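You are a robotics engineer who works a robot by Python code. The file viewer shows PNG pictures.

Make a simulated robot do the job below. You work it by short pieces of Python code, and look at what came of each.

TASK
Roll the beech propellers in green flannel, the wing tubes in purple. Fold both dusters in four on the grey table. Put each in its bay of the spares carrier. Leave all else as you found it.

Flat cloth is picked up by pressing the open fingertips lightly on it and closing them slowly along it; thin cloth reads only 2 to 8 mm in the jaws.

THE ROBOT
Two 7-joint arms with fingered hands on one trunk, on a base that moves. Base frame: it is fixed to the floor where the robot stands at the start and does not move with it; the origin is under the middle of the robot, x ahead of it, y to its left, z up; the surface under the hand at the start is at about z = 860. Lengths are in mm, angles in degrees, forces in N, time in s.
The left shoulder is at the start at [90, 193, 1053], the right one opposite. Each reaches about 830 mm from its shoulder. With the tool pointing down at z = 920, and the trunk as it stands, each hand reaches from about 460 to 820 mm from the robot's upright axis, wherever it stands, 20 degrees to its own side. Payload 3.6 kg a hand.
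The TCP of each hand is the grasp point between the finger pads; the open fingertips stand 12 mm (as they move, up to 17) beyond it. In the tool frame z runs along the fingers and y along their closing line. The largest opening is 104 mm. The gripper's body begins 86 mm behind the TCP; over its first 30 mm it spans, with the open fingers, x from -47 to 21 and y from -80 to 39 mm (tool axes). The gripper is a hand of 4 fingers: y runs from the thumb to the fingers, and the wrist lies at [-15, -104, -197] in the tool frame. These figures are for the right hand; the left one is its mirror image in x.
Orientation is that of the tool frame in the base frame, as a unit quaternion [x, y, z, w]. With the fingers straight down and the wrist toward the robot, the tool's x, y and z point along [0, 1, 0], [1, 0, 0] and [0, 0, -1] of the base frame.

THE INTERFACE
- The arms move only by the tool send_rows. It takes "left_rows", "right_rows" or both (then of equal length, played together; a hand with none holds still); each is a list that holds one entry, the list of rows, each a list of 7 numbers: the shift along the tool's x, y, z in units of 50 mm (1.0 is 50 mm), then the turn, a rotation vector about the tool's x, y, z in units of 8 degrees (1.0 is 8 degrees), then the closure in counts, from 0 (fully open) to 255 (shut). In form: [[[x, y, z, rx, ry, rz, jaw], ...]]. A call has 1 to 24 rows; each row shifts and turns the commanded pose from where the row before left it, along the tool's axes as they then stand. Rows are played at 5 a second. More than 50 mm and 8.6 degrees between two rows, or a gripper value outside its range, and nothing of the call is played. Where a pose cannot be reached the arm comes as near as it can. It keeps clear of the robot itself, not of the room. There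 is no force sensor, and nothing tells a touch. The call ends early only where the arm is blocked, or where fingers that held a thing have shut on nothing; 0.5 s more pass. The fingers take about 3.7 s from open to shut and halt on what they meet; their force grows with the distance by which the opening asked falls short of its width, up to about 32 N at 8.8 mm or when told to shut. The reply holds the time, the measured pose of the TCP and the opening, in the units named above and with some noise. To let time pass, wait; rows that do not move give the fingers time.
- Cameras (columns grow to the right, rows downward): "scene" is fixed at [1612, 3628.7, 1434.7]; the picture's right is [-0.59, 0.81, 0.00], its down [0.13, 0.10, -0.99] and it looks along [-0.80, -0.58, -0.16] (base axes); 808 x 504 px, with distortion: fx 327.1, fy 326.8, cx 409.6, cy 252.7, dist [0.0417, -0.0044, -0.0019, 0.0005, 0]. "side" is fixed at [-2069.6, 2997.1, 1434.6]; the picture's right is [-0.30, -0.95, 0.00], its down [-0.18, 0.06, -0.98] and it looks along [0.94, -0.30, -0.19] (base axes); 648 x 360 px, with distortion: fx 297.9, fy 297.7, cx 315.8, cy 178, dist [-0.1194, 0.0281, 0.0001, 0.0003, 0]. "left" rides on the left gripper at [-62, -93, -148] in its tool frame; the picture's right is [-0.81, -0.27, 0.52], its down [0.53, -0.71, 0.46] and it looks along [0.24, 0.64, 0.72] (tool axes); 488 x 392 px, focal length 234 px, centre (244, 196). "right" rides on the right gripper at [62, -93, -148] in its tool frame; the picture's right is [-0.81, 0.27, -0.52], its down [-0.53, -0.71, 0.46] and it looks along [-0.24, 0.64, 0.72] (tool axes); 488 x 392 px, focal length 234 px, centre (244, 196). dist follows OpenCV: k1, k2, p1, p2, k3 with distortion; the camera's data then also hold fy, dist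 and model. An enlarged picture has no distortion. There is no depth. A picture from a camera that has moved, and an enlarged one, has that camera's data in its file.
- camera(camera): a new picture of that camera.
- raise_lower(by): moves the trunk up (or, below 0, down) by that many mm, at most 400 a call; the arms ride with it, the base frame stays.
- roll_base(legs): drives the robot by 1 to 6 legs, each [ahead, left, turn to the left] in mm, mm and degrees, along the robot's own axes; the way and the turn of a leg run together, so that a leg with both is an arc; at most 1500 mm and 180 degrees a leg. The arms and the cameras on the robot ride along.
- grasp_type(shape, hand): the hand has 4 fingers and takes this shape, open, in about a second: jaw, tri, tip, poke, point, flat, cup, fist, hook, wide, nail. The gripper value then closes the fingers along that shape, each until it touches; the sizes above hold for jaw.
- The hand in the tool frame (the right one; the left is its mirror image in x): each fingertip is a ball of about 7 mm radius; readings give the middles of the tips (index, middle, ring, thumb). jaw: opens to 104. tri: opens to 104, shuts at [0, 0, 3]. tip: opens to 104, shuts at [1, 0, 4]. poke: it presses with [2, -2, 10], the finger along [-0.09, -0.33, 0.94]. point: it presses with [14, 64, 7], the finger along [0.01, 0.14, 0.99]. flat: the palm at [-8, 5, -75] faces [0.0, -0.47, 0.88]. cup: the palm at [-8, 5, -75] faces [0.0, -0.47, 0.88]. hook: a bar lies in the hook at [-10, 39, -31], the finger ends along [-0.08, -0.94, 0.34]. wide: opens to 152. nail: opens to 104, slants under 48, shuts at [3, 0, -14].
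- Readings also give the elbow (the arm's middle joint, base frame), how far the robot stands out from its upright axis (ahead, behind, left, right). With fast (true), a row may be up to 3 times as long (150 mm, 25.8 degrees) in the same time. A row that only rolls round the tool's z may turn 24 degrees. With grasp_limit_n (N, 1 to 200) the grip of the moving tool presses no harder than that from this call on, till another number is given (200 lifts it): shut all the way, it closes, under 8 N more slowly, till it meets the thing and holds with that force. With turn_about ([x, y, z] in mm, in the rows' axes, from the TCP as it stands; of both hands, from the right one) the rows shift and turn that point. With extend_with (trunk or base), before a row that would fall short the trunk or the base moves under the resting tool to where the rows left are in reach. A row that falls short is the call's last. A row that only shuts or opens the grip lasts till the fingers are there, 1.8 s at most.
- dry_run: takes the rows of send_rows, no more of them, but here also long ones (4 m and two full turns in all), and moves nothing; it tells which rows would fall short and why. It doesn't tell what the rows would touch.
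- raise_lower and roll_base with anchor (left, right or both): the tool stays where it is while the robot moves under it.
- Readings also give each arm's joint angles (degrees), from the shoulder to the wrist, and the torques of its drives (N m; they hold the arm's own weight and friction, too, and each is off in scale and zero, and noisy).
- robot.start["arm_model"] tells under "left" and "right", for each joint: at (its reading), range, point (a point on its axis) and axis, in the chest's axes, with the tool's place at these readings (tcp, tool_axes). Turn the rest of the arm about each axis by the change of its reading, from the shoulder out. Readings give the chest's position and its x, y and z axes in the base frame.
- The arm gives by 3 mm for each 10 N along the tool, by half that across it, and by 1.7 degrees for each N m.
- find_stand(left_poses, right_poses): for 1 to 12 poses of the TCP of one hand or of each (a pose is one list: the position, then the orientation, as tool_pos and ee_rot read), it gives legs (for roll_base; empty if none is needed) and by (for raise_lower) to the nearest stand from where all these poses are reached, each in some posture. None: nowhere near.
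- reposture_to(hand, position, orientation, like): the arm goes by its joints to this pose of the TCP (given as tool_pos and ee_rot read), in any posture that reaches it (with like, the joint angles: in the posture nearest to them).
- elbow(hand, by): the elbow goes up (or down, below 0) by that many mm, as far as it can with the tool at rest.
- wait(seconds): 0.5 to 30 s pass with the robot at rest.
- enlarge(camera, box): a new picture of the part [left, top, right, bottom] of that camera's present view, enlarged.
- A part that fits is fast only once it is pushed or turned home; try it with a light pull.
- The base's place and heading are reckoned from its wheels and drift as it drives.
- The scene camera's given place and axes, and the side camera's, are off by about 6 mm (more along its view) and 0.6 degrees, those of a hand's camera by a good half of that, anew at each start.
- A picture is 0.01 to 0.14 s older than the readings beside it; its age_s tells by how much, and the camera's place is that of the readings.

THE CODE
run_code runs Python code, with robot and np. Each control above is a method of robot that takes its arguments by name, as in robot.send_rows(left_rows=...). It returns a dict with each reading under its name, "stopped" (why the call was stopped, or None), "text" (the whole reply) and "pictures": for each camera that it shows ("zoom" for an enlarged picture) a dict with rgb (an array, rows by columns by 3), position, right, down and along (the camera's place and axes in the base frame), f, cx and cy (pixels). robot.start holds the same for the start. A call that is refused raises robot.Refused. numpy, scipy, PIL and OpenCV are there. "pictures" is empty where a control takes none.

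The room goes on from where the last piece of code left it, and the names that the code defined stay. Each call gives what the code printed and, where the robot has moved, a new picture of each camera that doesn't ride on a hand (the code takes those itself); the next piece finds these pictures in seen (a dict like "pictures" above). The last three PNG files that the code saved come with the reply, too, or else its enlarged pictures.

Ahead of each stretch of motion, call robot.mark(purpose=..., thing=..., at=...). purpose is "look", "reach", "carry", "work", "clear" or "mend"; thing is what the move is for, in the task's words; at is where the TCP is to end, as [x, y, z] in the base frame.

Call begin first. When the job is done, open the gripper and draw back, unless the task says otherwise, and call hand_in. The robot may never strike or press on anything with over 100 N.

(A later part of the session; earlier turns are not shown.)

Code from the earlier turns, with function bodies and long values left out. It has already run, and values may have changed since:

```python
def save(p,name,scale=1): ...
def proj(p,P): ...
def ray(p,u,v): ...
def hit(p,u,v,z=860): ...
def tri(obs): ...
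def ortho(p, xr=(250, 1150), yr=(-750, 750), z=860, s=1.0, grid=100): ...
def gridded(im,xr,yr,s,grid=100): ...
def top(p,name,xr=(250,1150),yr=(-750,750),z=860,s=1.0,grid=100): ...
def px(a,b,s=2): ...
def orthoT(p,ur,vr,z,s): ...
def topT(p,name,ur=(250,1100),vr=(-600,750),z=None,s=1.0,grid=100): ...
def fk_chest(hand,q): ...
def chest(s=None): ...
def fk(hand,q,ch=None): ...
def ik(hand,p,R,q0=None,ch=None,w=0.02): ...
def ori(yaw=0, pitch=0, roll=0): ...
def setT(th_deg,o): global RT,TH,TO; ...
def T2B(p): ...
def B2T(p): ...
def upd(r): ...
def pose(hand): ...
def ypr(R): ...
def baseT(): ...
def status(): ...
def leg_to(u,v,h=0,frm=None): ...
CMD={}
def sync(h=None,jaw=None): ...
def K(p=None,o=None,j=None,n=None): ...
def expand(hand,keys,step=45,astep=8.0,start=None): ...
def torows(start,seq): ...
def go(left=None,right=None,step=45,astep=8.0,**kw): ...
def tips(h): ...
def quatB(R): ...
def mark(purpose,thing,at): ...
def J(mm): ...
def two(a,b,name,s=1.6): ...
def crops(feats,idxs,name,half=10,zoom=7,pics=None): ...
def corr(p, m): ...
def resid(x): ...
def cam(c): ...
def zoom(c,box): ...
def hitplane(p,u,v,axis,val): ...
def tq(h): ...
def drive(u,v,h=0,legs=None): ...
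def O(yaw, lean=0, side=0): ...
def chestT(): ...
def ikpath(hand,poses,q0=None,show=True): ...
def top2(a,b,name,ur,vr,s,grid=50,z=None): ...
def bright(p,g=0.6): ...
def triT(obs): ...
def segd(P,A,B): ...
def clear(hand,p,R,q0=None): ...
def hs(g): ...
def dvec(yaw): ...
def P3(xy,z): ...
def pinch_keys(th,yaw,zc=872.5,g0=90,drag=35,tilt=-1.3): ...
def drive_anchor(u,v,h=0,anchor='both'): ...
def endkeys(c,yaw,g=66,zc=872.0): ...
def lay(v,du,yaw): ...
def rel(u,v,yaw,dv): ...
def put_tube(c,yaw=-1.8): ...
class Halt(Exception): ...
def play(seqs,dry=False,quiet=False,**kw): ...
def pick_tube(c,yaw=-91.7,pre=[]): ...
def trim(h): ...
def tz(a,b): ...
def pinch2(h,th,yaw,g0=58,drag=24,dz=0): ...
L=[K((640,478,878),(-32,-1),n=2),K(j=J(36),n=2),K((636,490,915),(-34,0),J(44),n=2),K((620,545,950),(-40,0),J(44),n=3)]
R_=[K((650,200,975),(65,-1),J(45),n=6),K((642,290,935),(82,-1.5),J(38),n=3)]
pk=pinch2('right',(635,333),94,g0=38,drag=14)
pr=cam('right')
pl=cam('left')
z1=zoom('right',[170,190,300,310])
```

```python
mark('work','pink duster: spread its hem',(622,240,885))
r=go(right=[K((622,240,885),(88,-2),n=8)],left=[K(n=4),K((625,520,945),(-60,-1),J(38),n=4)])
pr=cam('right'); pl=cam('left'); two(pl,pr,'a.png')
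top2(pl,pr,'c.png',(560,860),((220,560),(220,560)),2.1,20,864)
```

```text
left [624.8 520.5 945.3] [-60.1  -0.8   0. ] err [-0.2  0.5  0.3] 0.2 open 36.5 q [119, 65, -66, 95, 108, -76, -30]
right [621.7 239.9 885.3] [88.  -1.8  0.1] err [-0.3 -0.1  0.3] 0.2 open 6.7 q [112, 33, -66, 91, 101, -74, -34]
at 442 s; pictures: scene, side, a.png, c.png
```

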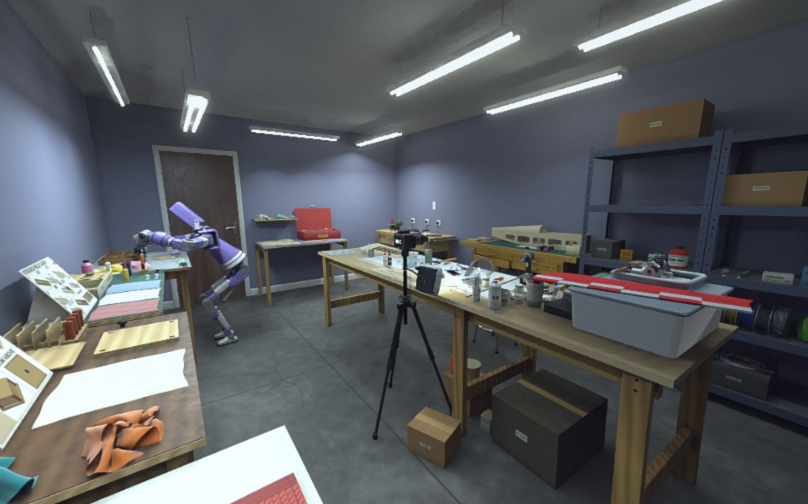

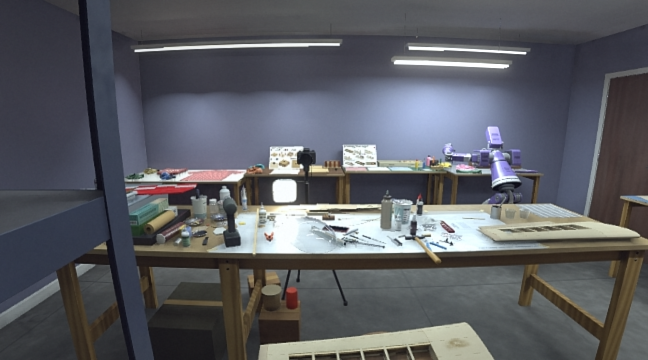

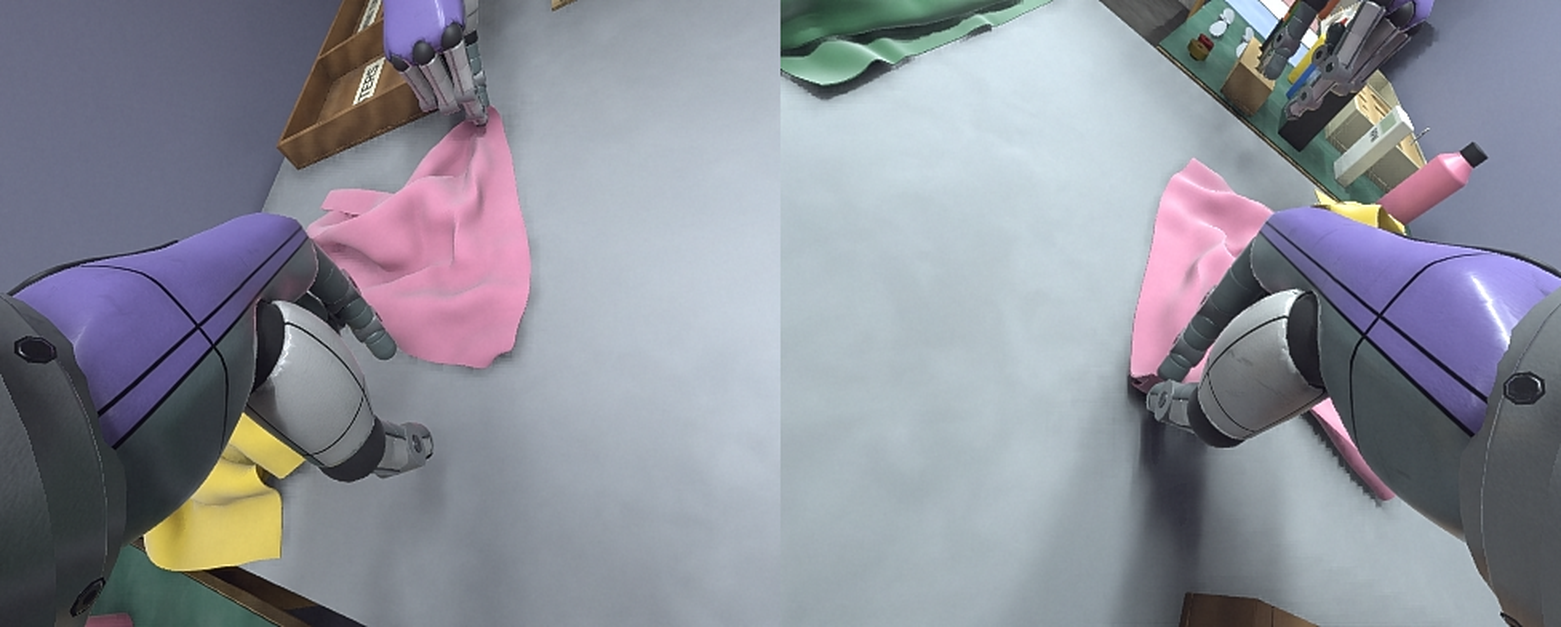

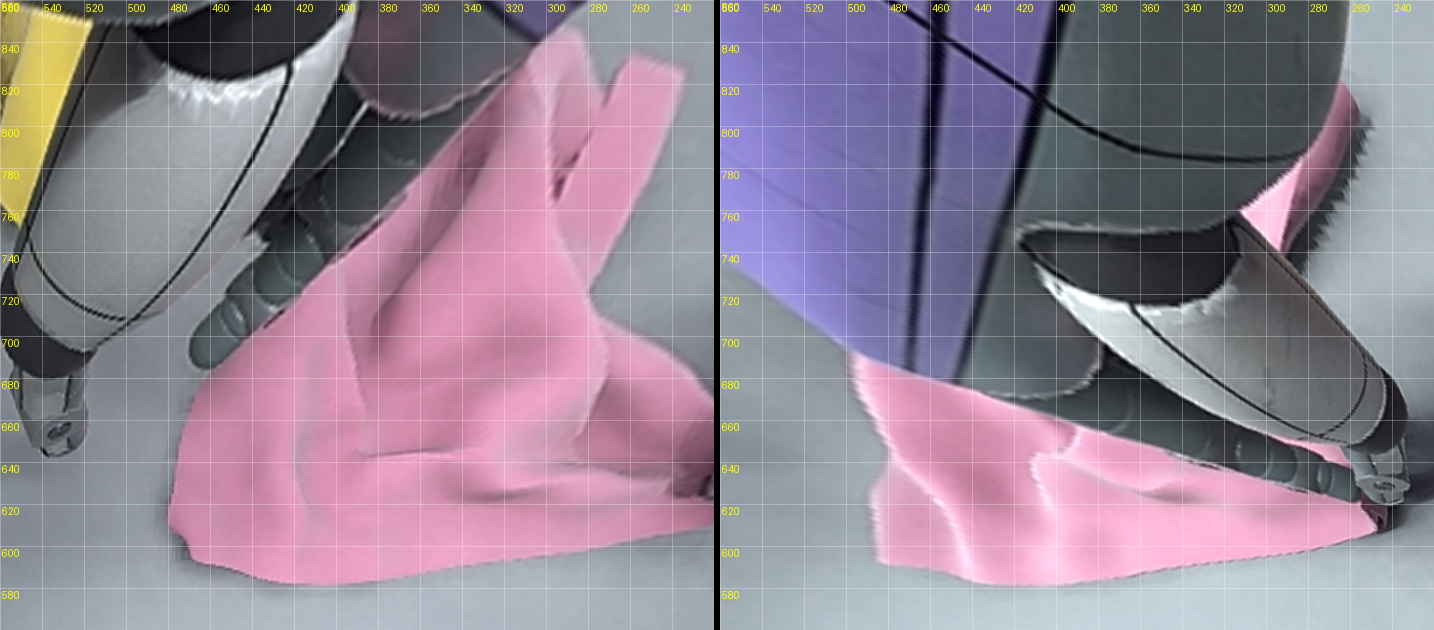

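```python
zl=zoom('left',[270,170,350,240]); save(zl,'a.png',2.0)
zr=zoom('right',[225,85,290,145]); save(zr,'b.png',2.0)
z2=zoom('scene',[135,252,160,268]); save(z2,'c.png',1.2)
```

```text
at 442 s; pictures: a.png, b.png, c.png
```

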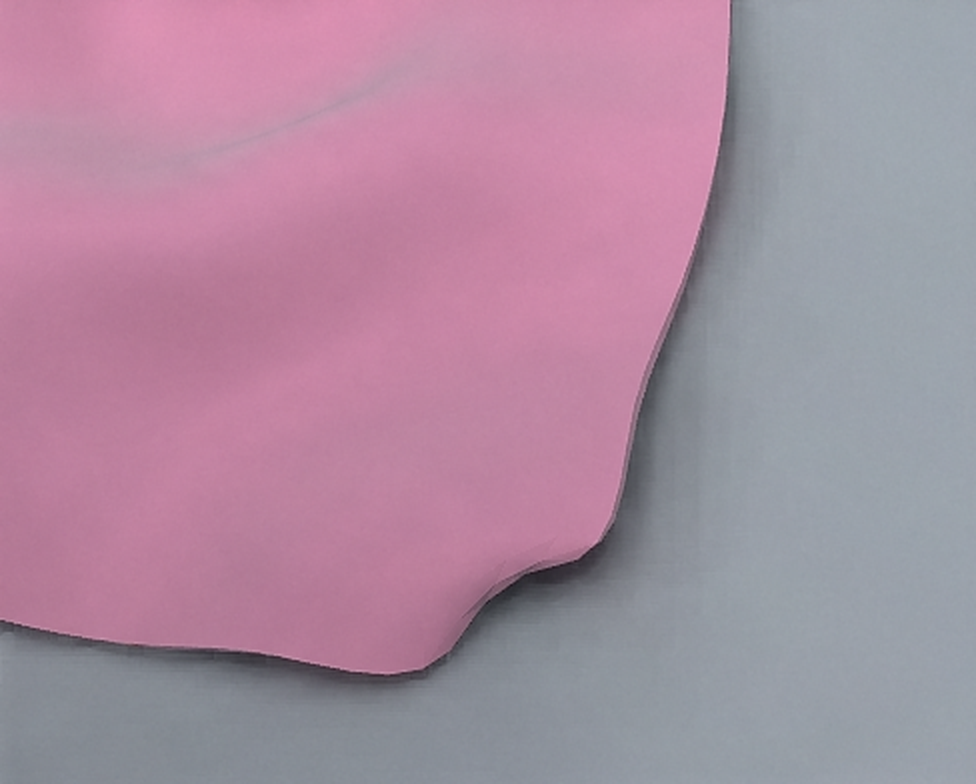

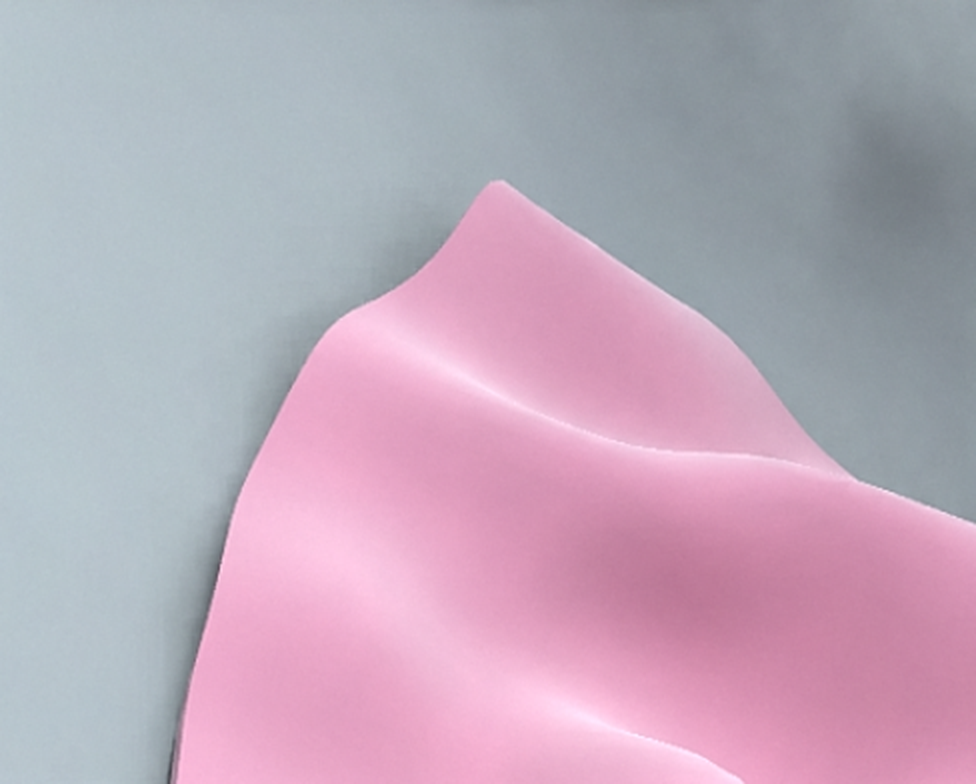

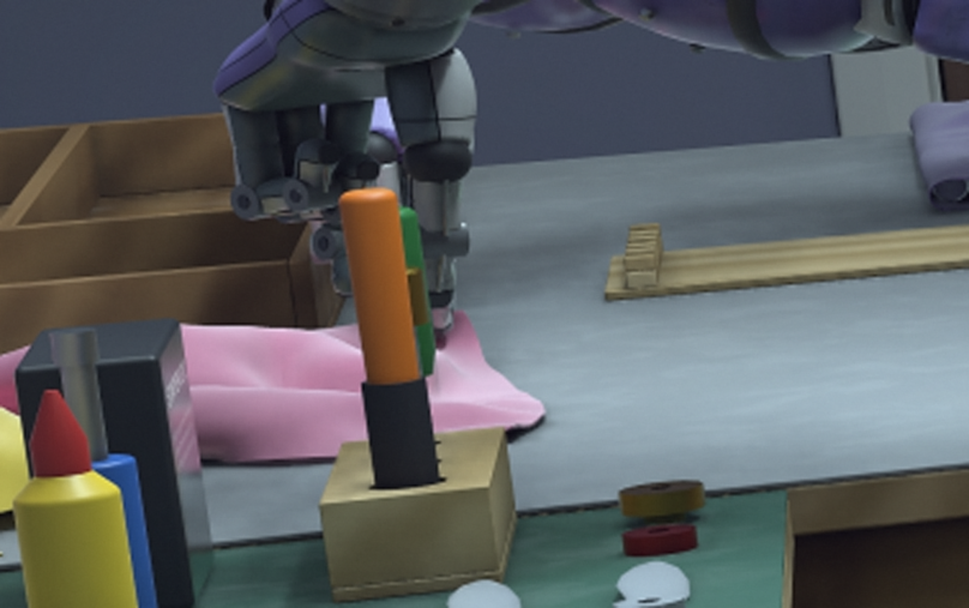

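```python
pk=pinch2('left',(604,463),-95,g0=38,drag=14,dz=-0.4)
clear('left',pk['down'][1]['p'],pk['pre']['R'])
mark('reach','pink duster first corner',P3(pk['end'],872))
r=go(left=[K((605,445,910),(-92,-1.5),J(38)),K(pk['pre']['p'],pk['pre']['R'],pk['pre']['j'],n=2)]); trim('left')
r=go(left=pk['down']); print(tips('left').round(1))
r=go(left=pk['ph1']+pk['ph2']); print(tips('left').round(1))
e=pose('left')[0]
r=go(left=[K((e[0]+2,e[1]+6,890),(-93,-2),n=3)])
pr=cam('right'); pl=cam('left'); two(pl,pr,'a.png')
z1=zoom('left',[190,190,320,310]); save(z1,'b.png',1.6)
```

```text
[602. 437. 872.] [111.  53. -67.  92. 114. -81. -58.] 0.0 q6pt [ 626.  545. 1066.] q7pt [ 623.  511. 1023.] {'green': (126, 154, 154), 'orange': (222, 260, 260)}
left [601.9 437.4 894.3] [-94.8  -1.4   0.2] err [0.2 0.6 0.5] 0.3 open 36.5 q [114, 53, -68, 92, 116, -82, -56]
left [601.4 436.8 873.5] [-94.8  -1.2   0.2] err [-0.3 -0.   1.7] 0.4 open 36.5 q [112, 53, -68, 92, 114, -80, -57]
[[599.2 411.4 870.1]
 [610.3 441.3 920.9]
 [627.  443.1 927.9]
 [603.7 463.9 870.3]]
left [601.3 435.6 872.8] [-95.   -2.4   0.1] err [-0.3 -0.2  1.2] 0.2 open 4.6 q [111, 53, -67, 92, 115, -80, -58]
[[598.  431.9 869.7]
 [610.4 440.2 931.2]
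 [626.9 440.4 938.6]
 [602.2 441.6 871.6]]
STOPPED stopped in row 3 (left hand): the held thing left the tool; the commanded pose is now the measured one
t: 448.8
left_tool_pos: [707.7, 239.7, 889.5]
left_ee_rot: [0.984, -0.179, -0.001, 0.017]
left_opening: 0.0
left_shape: tip
left_fingertips: [[-0.4, 5.7, 5.0], [8.9, -4.2, -46.7], [25.7, -6.9, -55.4], [0.7, -5.8, 4.3]]
left_joint angles: [113.7, 54.1, -68.2, 92.0, 115.8, -80.5, -56.2]
left_joint torques: [13.14, 1.68, 6.55, 1.09, 0.55, 0.38, 0.01]
left_elbow: [569.0, 548.0, 1023.0]
right_tool_pos: [665.3, 42.3, 885.4]
right_ee_rot: [0.169, 0.985, 0.019, 0.005]
right_opening: 6.7
right_shape: tip
right_fingertips: [[1.3, 6.3, 2.8], [-8.4, -1.8, -58.6], [-25.3, -3.5, -66.1], [0.8, -8.3, 2.5]]
ri
left [602.9 441.4 889.5] [-93.1  -1.9   0.2] err [-0.5 -0.2 -0.5] 0.3 open 0.0 q [114, 54, -68, 92, 116, -80, -56]
Traceback (most recent call last):
  File "code153", line 8, in <module>
    r=go(left=[K((e[0]+2,e[1]+6,890),(-93,-2),n=3)])
  File "code8", line 45, in go
    return play(seqs,**kw)
  File "code97", line 11, in play
    sync(); raise Halt(str(bad))
            ^^^^^^^^^^^^^^^^^^^^
Halt: stopped in row 3 (left hand): the held thing left the tool; the commanded pose is now the measured one
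at 449 s; pictures: scene, side
```

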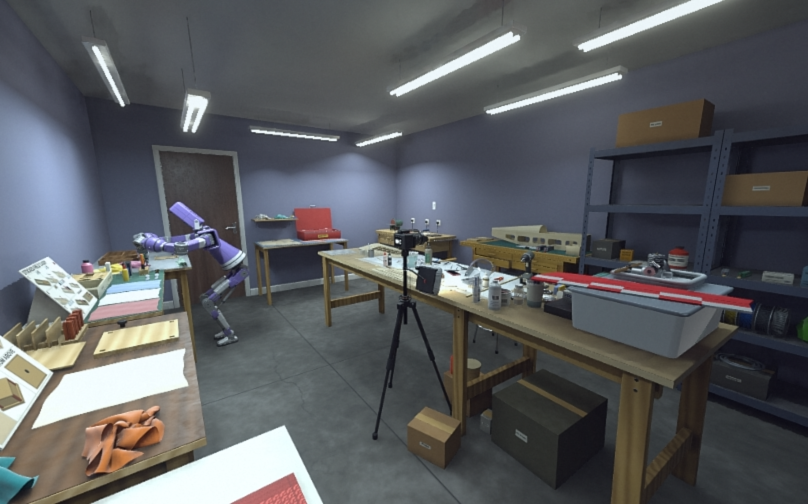

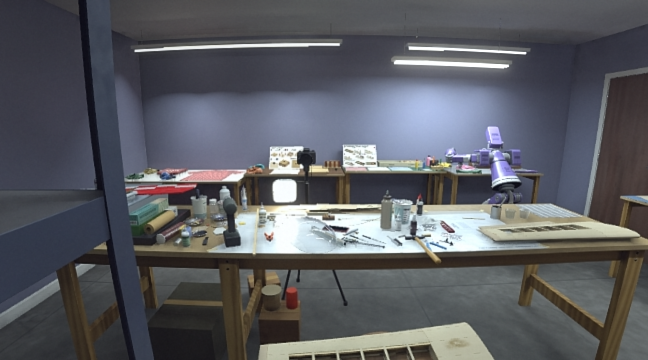

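```python
pr=cam('right'); pl=cam('left'); two(pl,pr,'a.png')
z1=zoom('left',[190,170,340,320]); save(z1,'b.png',1.6)
top2(pl,pr,'c.png',(540,720),((330,540),(330,540)),3.2,20,864)
```

```text
at 449 s; pictures: a.png, b.png, c.png
```

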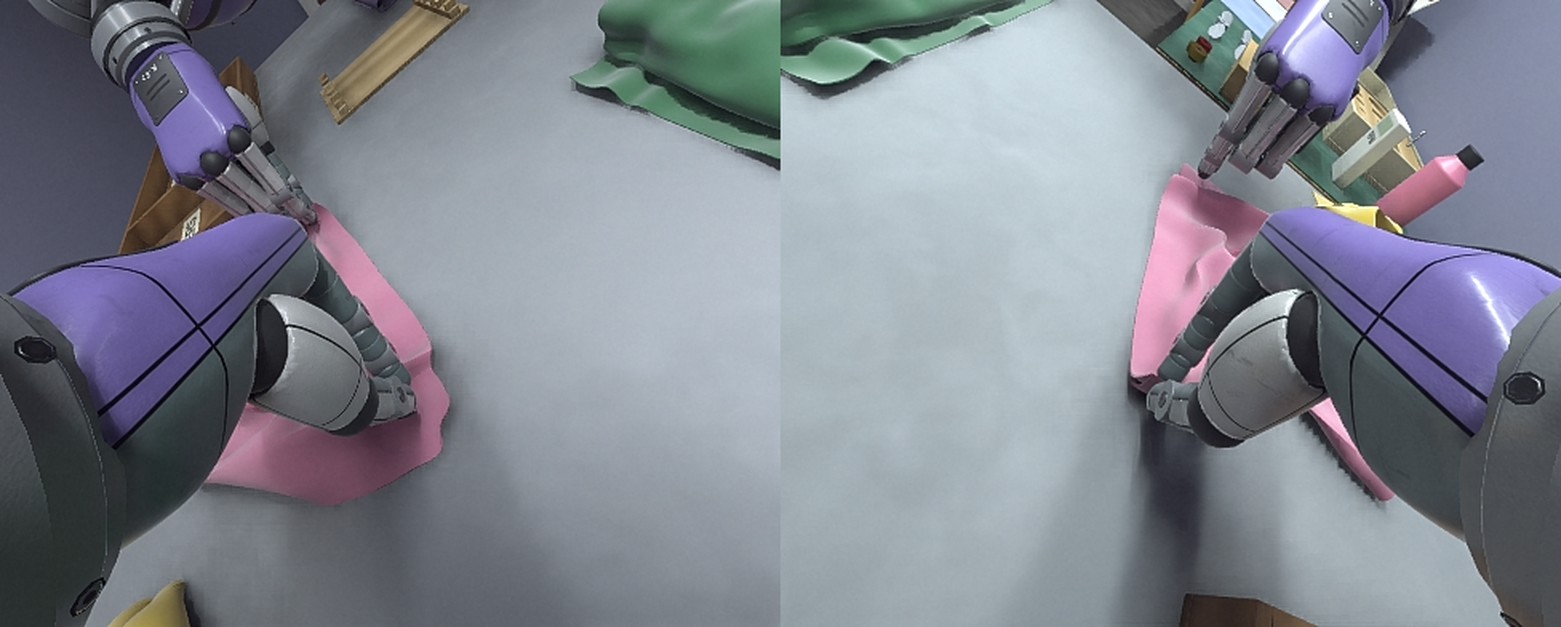

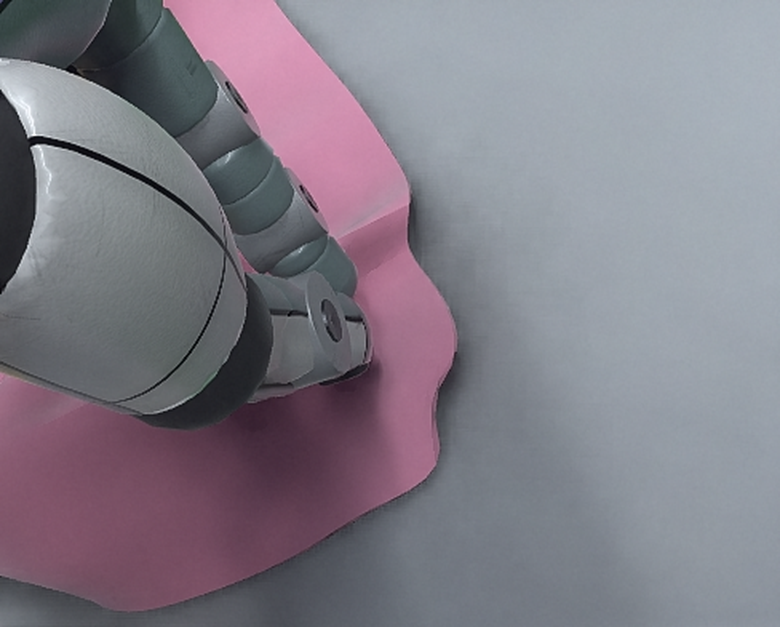

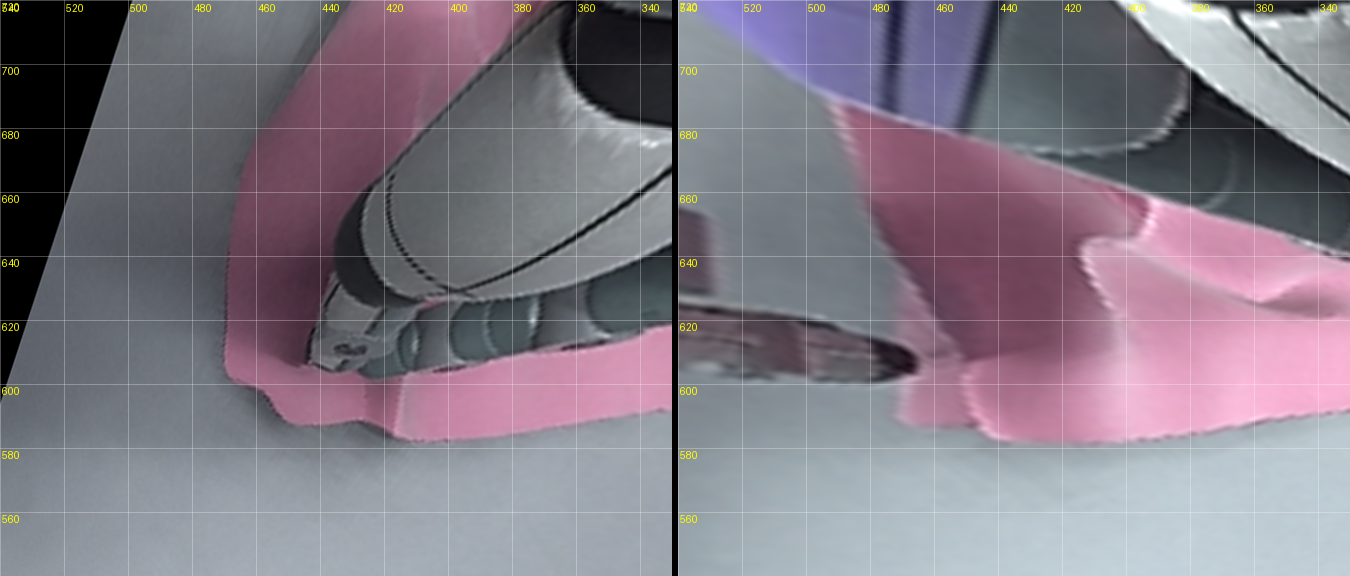

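```python
mark('mend','pink duster first corner',(601,425,872))
pk=pinch2('left',(606,457),-96,g0=56,drag=19,dz=0.1)
r=go(left=[K(pk['pre']['p']-np.array([0,0,4]),pk['pre']['R'],pk['pre']['j'],n=9)]); trim('left')
r=go(left=pk['down']); print(tips('left').round(1))
r=go(left=pk['ph1']); print(tips('left').round(1))
z1=zoom('left',[190,170,340,320]); save(z1,'b.png',1.6)
pl=cam('left'); topT(pl,'c.png',(540,720),(330,540),864,3.2,20)
```

```text
left [602.1 422.1 890. ] [-95.8  -1.6  -0.3] err [-0.2  0.2 -0.3] 0.3 open 52.2 q [114, 51, -68, 91, 115, -82, -56]
left [602.5 421.2 873.4] [-95.8  -1.6  -0.3] err [ 0.2 -0.7  1.1] 0.3 open 55.1 q [112, 51, -69, 92, 114, -80, -57]
[[599.  385.9 869.9]
 [612.2 425.7 919.9]
 [628.6 427.7 928.2]
 [606.1 456.4 869.9]]
left [601.3 411.8 873.5] [-95.8  -1.4  -0.2] err [-0.  -0.7  2. ] 0.3 open 36.5 q [112, 50, -69, 92, 114, -79, -56]
[[597.8 385.8 870.1]
 [610.  415.8 920.1]
 [627.3 418.  929.6]
 [603.7 438.3 870.3]]
at 454 s; pictures: scene, side, b.png, c.png
```

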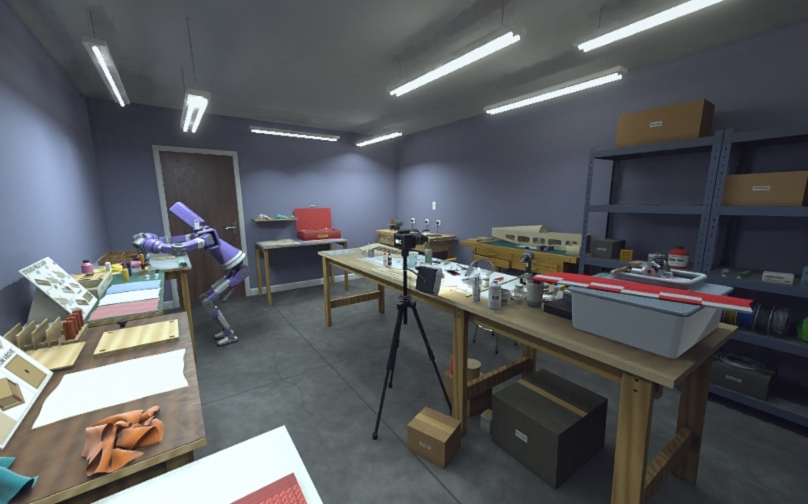

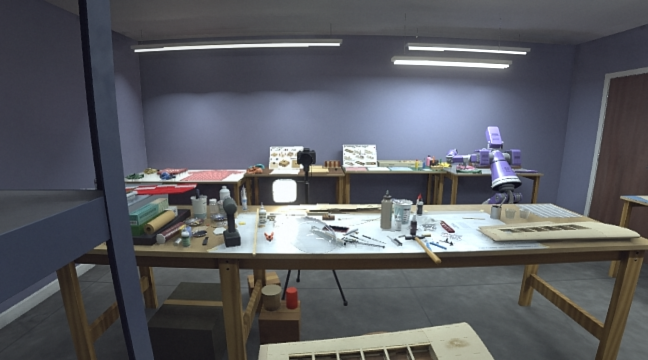

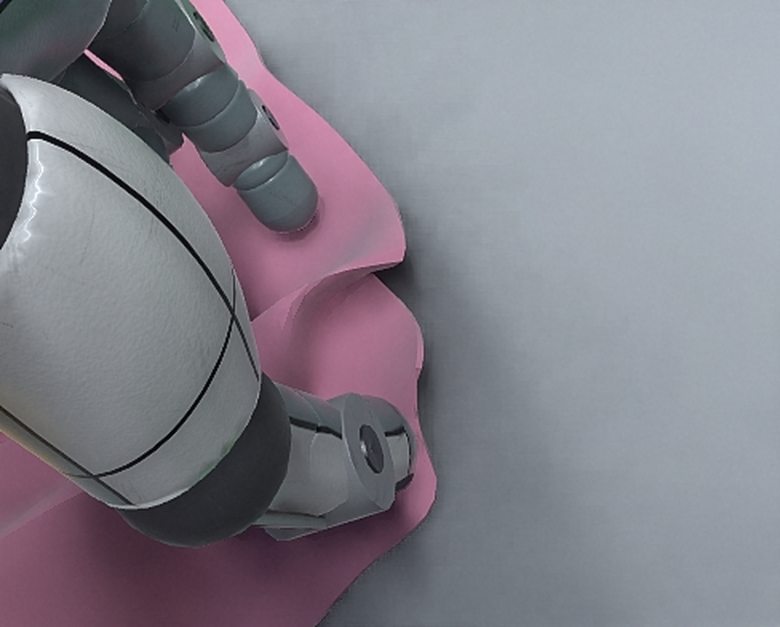

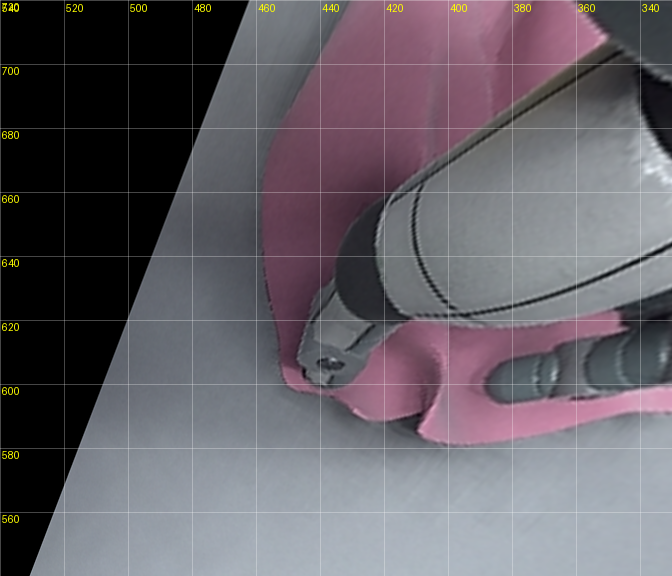

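```python
status()
print(tips('left')); print(tips('right'))
a=cam('left'); b=cam('right')
two(a,b,'hands.png')
```

```text
t 453.9 stopped None base [ 8.460e+01  2.658e+02 -2.000e-01] chest [ 158.  265. 1065.]
left [601.3 411.8 873.5] [-95.8  -1.4  -0.2] open 36.5 tip q [112, 50, -69, 92, 114, -79, -56] elb [ 393.  679. 1014.]
right [621.5 240.2 885.5] [88.  -2.2 -0.2] open 6.7 tip q [112, 34, -66, 91, 101, -74, -34] elb [ 444.  -78. 1003.]
[[597.84540191 385.79712151 870.05951481]
 [609.99787132 415.78661365 920.0678926 ]
 [627.33844473 417.98241162 929.62105883]
 [603.69916794 438.29769126 870.33080663]]
[[620.46226322 246.66170749 882.94436353]
 [629.58534687 235.8430811  944.01306802]
 [646.3810704  233.27032862 951.49869532]
 [620.45967177 232.05256594 882.67422186]]
at 454 s; pictures: hands.png
```

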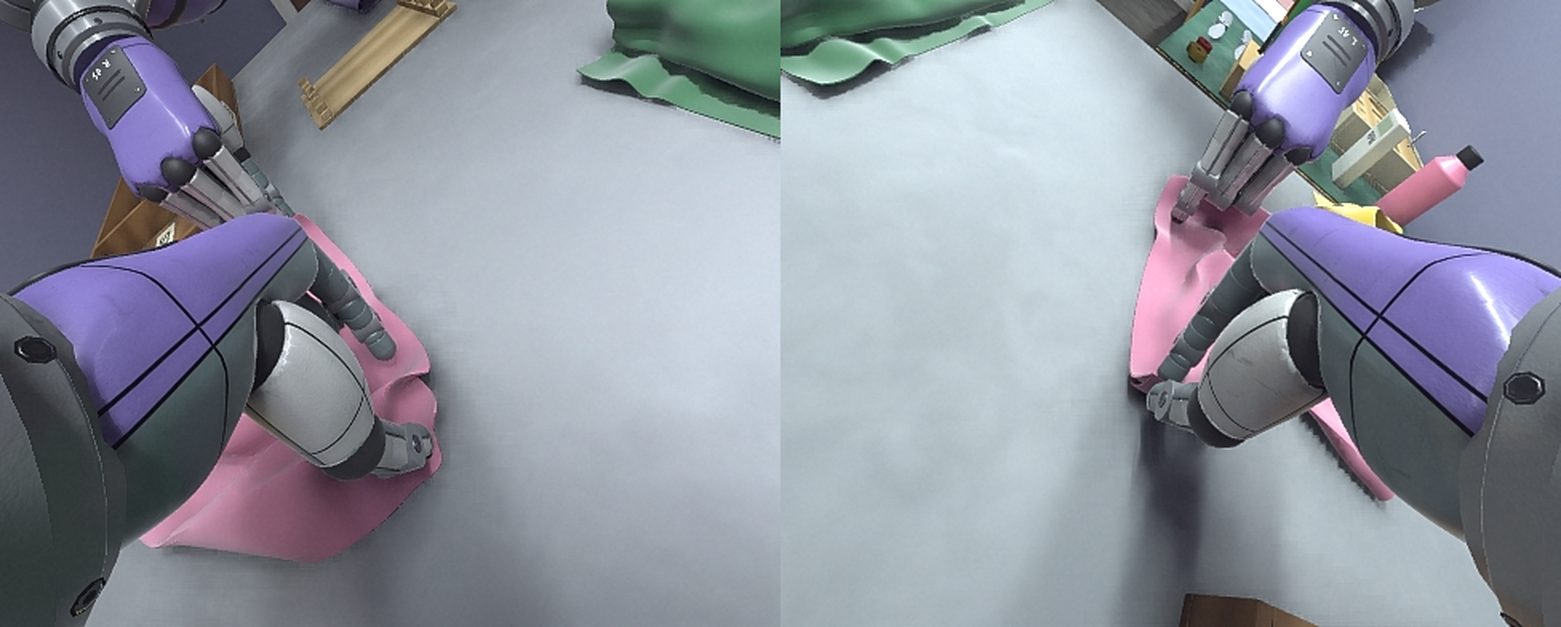

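```python
print(CMD['left'][0],CMD['left'][2], hs(0),hs(36.5))
mark('reach','pink duster',[599,397,872])
go(left=[K([599.6,397.5,871.8],(-96,-2.5),J(2),n=8),K(j=255)])
status(); print(tips('left'))
a=cam('left'); b=cam('right')
two(a,b,'hands.png')
```

```text
[601.31712485 412.44541909 871.5       ] 164.27884615384613 7.3 25.55
left [599.6 396.9 872.3] [-95.8  -2.2  -0.1] err [ 0.  -0.6  0.5] 0.3 open 9.9 q [112, 49, -68, 93, 113, -78, -54]
t 456.0 stopped None base [ 8.460e+01  2.658e+02 -2.000e-01] chest [ 158.  265. 1065.]
left [599.6 396.9 872.3] [-95.8  -2.2  -0.1] open 9.9 tip q [112, 49, -68, 93, 113, -78, -54] elb [ 397.  674. 1011.]
right [621.8 240.4 885.4] [88.  -2.2 -0.2] open 6.7 tip q [112, 34, -66, 91, 101, -74, -34] elb [ 444.  -78. 1003.]
[[596.58376486 389.89595318 871.18844784]
 [608.23227951 401.34773592 931.41957582]
 [625.72152036 402.17125998 938.78695409]
 [599.85356082 405.22750043 870.47284088]]
at 456 s; pictures: scene, side, hands.png
```

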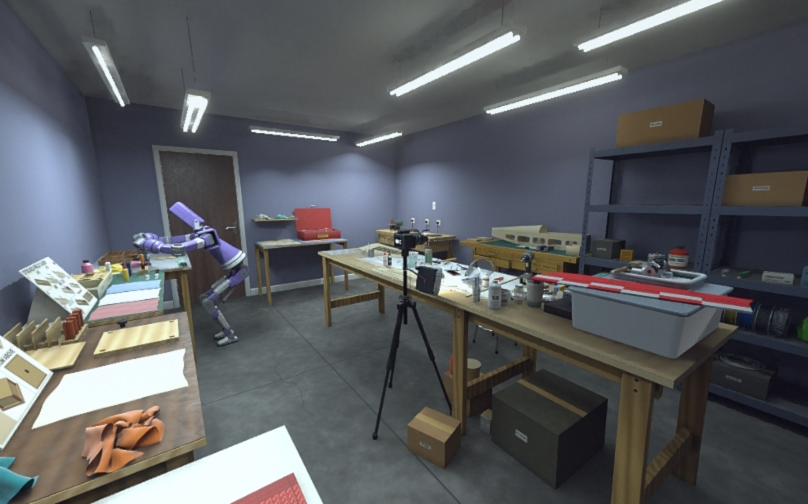

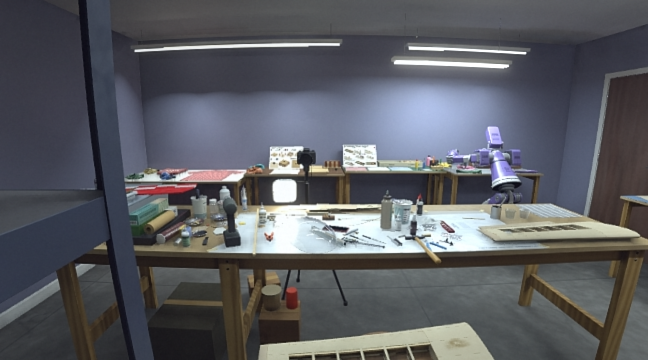

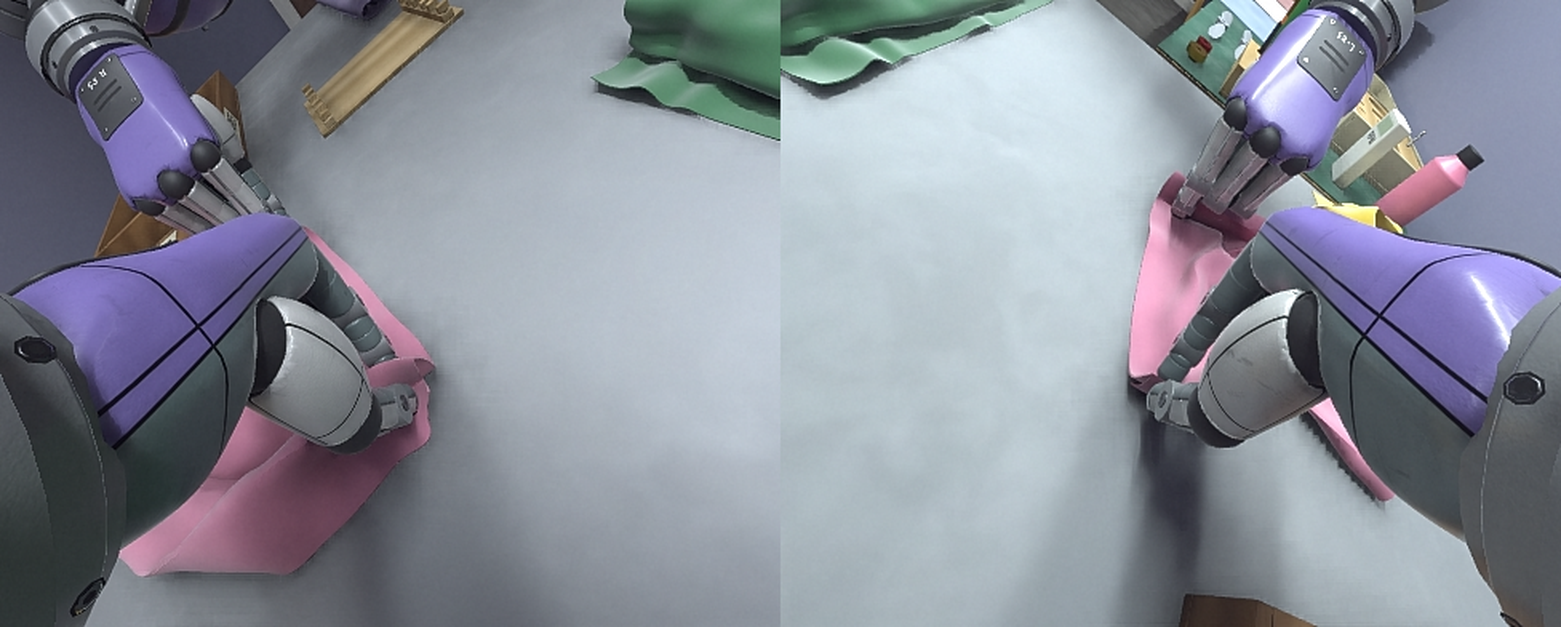

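```python
mark('work','pink duster',[610,400,1040])
go(left=[K([603,399,890],(-94,-2),n=2),K([612,404,1030],O(-90,-12))],right=[K([620,238,895],(88,-2),n=2),K([612,232,1030],O(90,-12))])
a=cam('left'); b=cam('right')
two(a,b,'hands.png')
z=zoom('scene',[115,222,185,278]); save(z,'z1.png',1)
z=zoom('side',[425,135,505,185]); save(z,'z2.png',1)
```

```text
left [ 612.2  402.9 1029.7] [-90.2  -0.3  11.8] err [ 0.2 -1.1 -0.3] 0.4 open 7.8 q [129, 49, -63, 95, 112, -84, -42]
right [ 612.3  232.8 1029.6] [ 89.9   0.3 -11.9] err [ 0.3  0.8 -0.4] 0.3 open 6.7 q [127, 33, -61, 95, 102, -82, -30]
at 458 s; pictures: scene, side, hands.png, z1.png, z2.png
```

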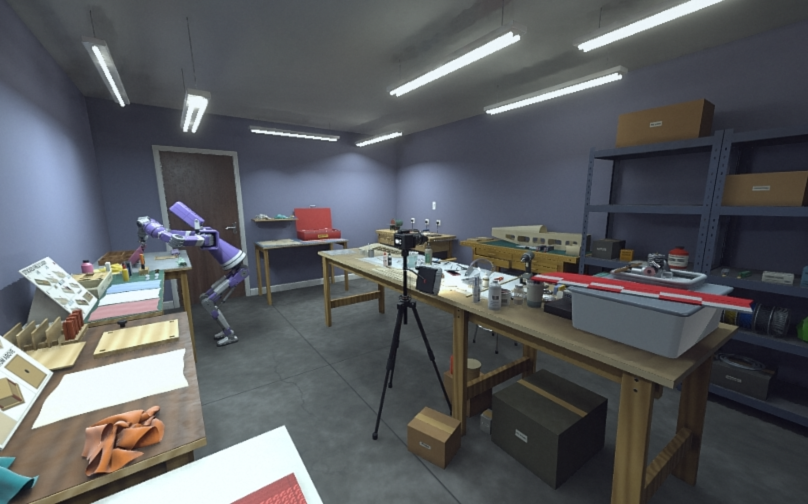

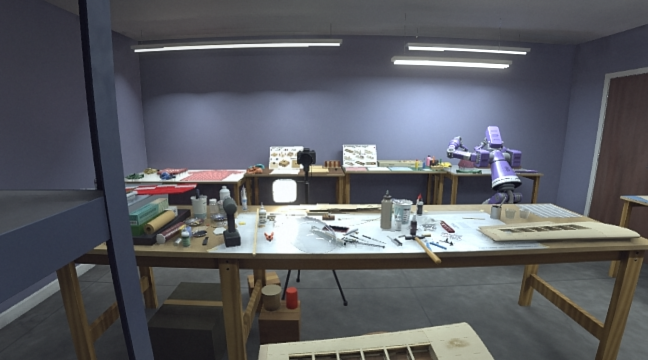

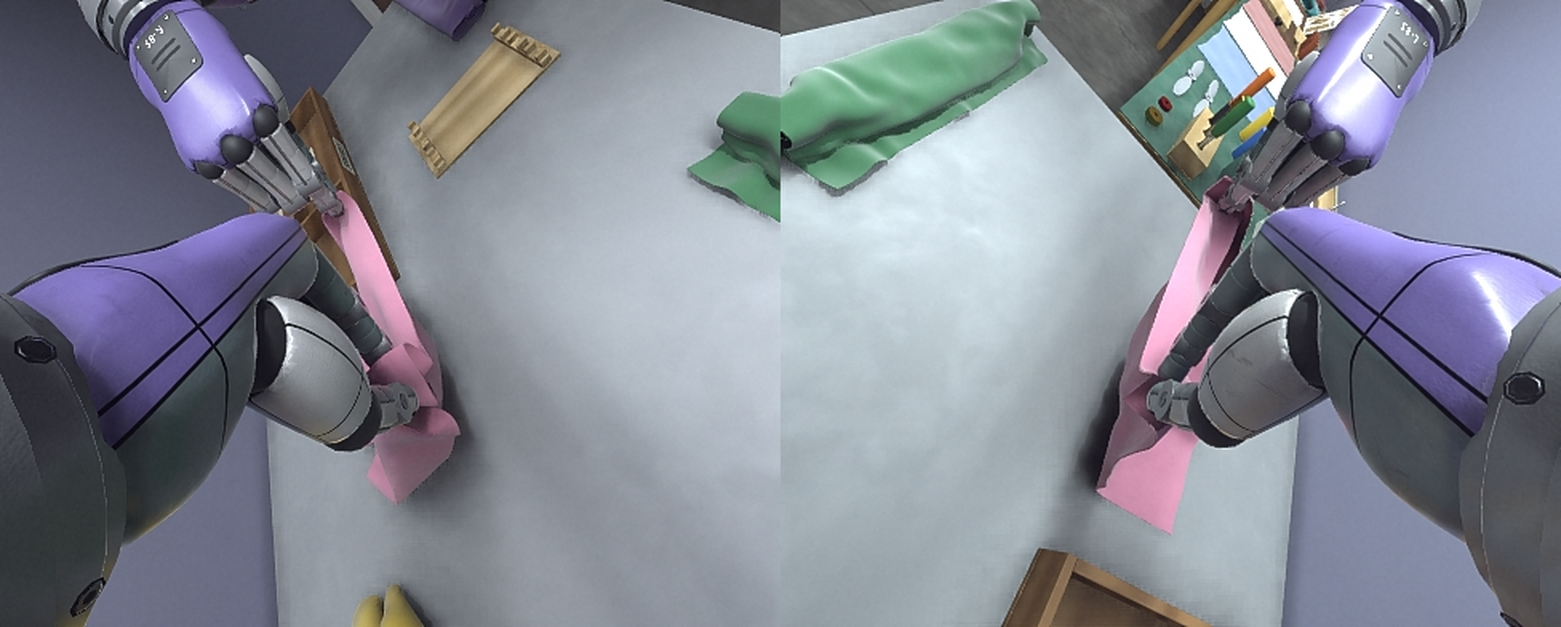

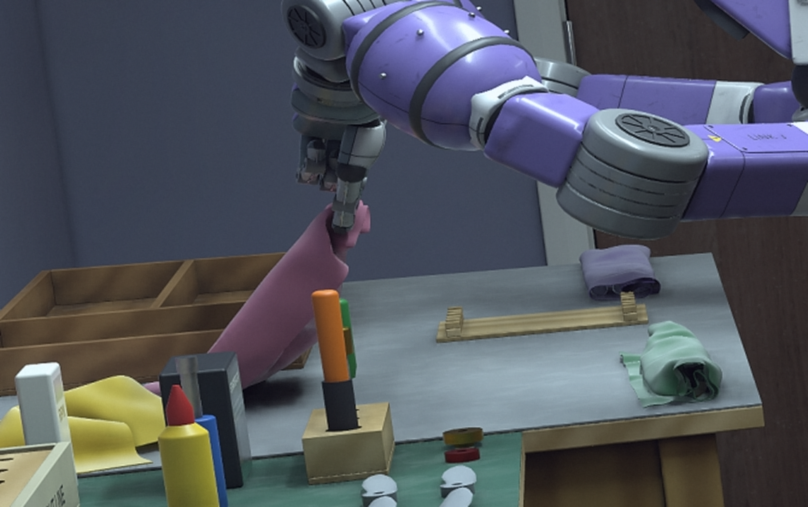

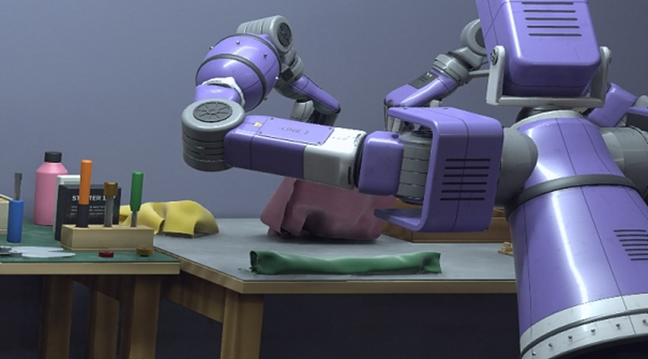

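```python
L=[K([600,406,1175],O(-90,-28))]; R_=[K([600,230,1175],O(90,-28))]
print(go(left=L,right=R_,dry=True))
```

```text
every row is in reach
left fingertips at the last pose, as now bent (base frame): [[692.0, 199.0, 1171.0], [675.0, 214.0, 1231.0], [687.0, 213.0, 1245.0], [697.0, 213.0, 1172.0]]
right fingertips at the last pose, as now bent (base frame): [[645.0, 46.0, 1172.0], [622.0, 44.0, 1231.0], [632.0, 39.0, 1245.0], [640.0, 32.0, 1173.0]]
{'stopped': None, 'text': 'every row is in reach\nleft fingertips at the last pose, as now bent (base frame): [[692.0, 199.0, 1171.0], [675.0, 214.0, 1231.0], [687.0, 213.0, 1245.0], [697.0, 213.0, 1172.0]]\nright fingertips at the last pose, as now bent (base frame): [[645.0, 46.0, 1172.0], [622.0, 44.0, 1231.0], [632.0, 39.0, 1245.0], [640.0, 32.0, 1173.0]]', 'every row is in reach': '', 'left fingertips at the last pose, as now bent (base frame)': [[692.0, 199.0, 1171.0], [675.0, 214.0, 1231.0], [687.0, 213.0, 1245.0], [697.0, 213.0, 1172.0]], 'right fingertips at the last pose, as now bent (base frame)': [[645.0, 46.0, 1172.0], [622.0, 44.0, 1231.0], [632.0, 39.0, 1245.0], [640.0, 32.0, 1173.0]], 'pictures': {}}
at 458 s; pictures: scene, side
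```

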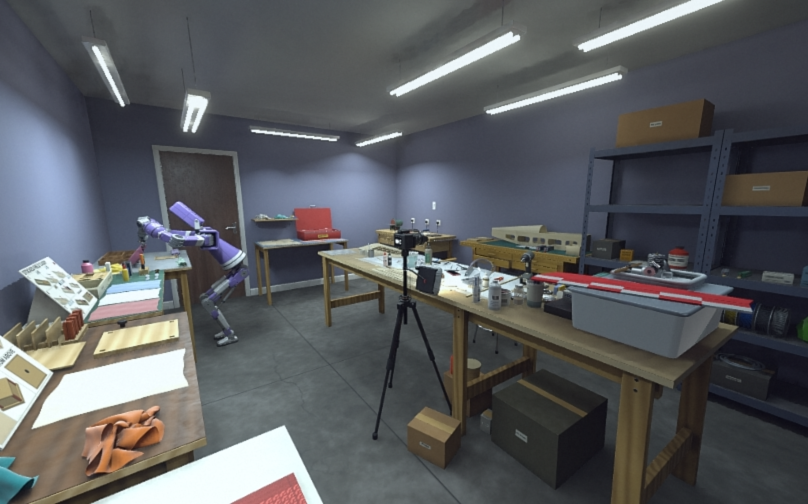

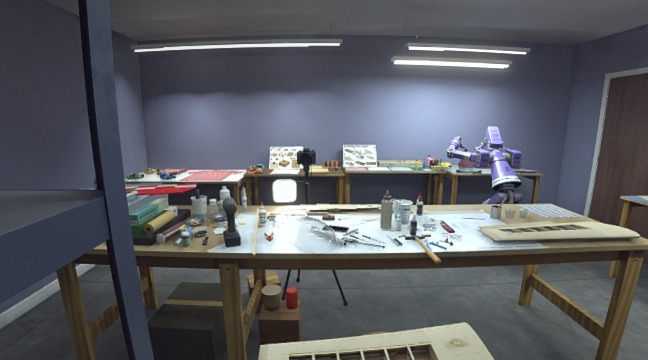

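```python
mark('work','pink duster',[600,406,1175])
go(left=L,right=R_)
a=cam('left'); b=cam('right')
two(a,b,'hands.png')
z=zoom('scene',[115,212,185,278]); save(z,'z1.png',1)
z=zoom('side',[435,130,505,180]); save(z,'z2.png',1)
```

```text
left [ 600.4  404.8 1175.7] [-90.3   0.1  27.7] err [ 0.4 -1.2  0.7] 0.4 open 7.8 q [144, 45, -57, 90, 110, -90, -42]
right [ 599.8  231.1 1175.2] [ 90.   -0.  -28.1] err [-0.2  1.1  0.2] 0.1 open 7.0 q [143, 30, -55, 91, 101, -88, -30]
at 460 s; pictures: scene, side, hands.png, z1.png, z2.png
```

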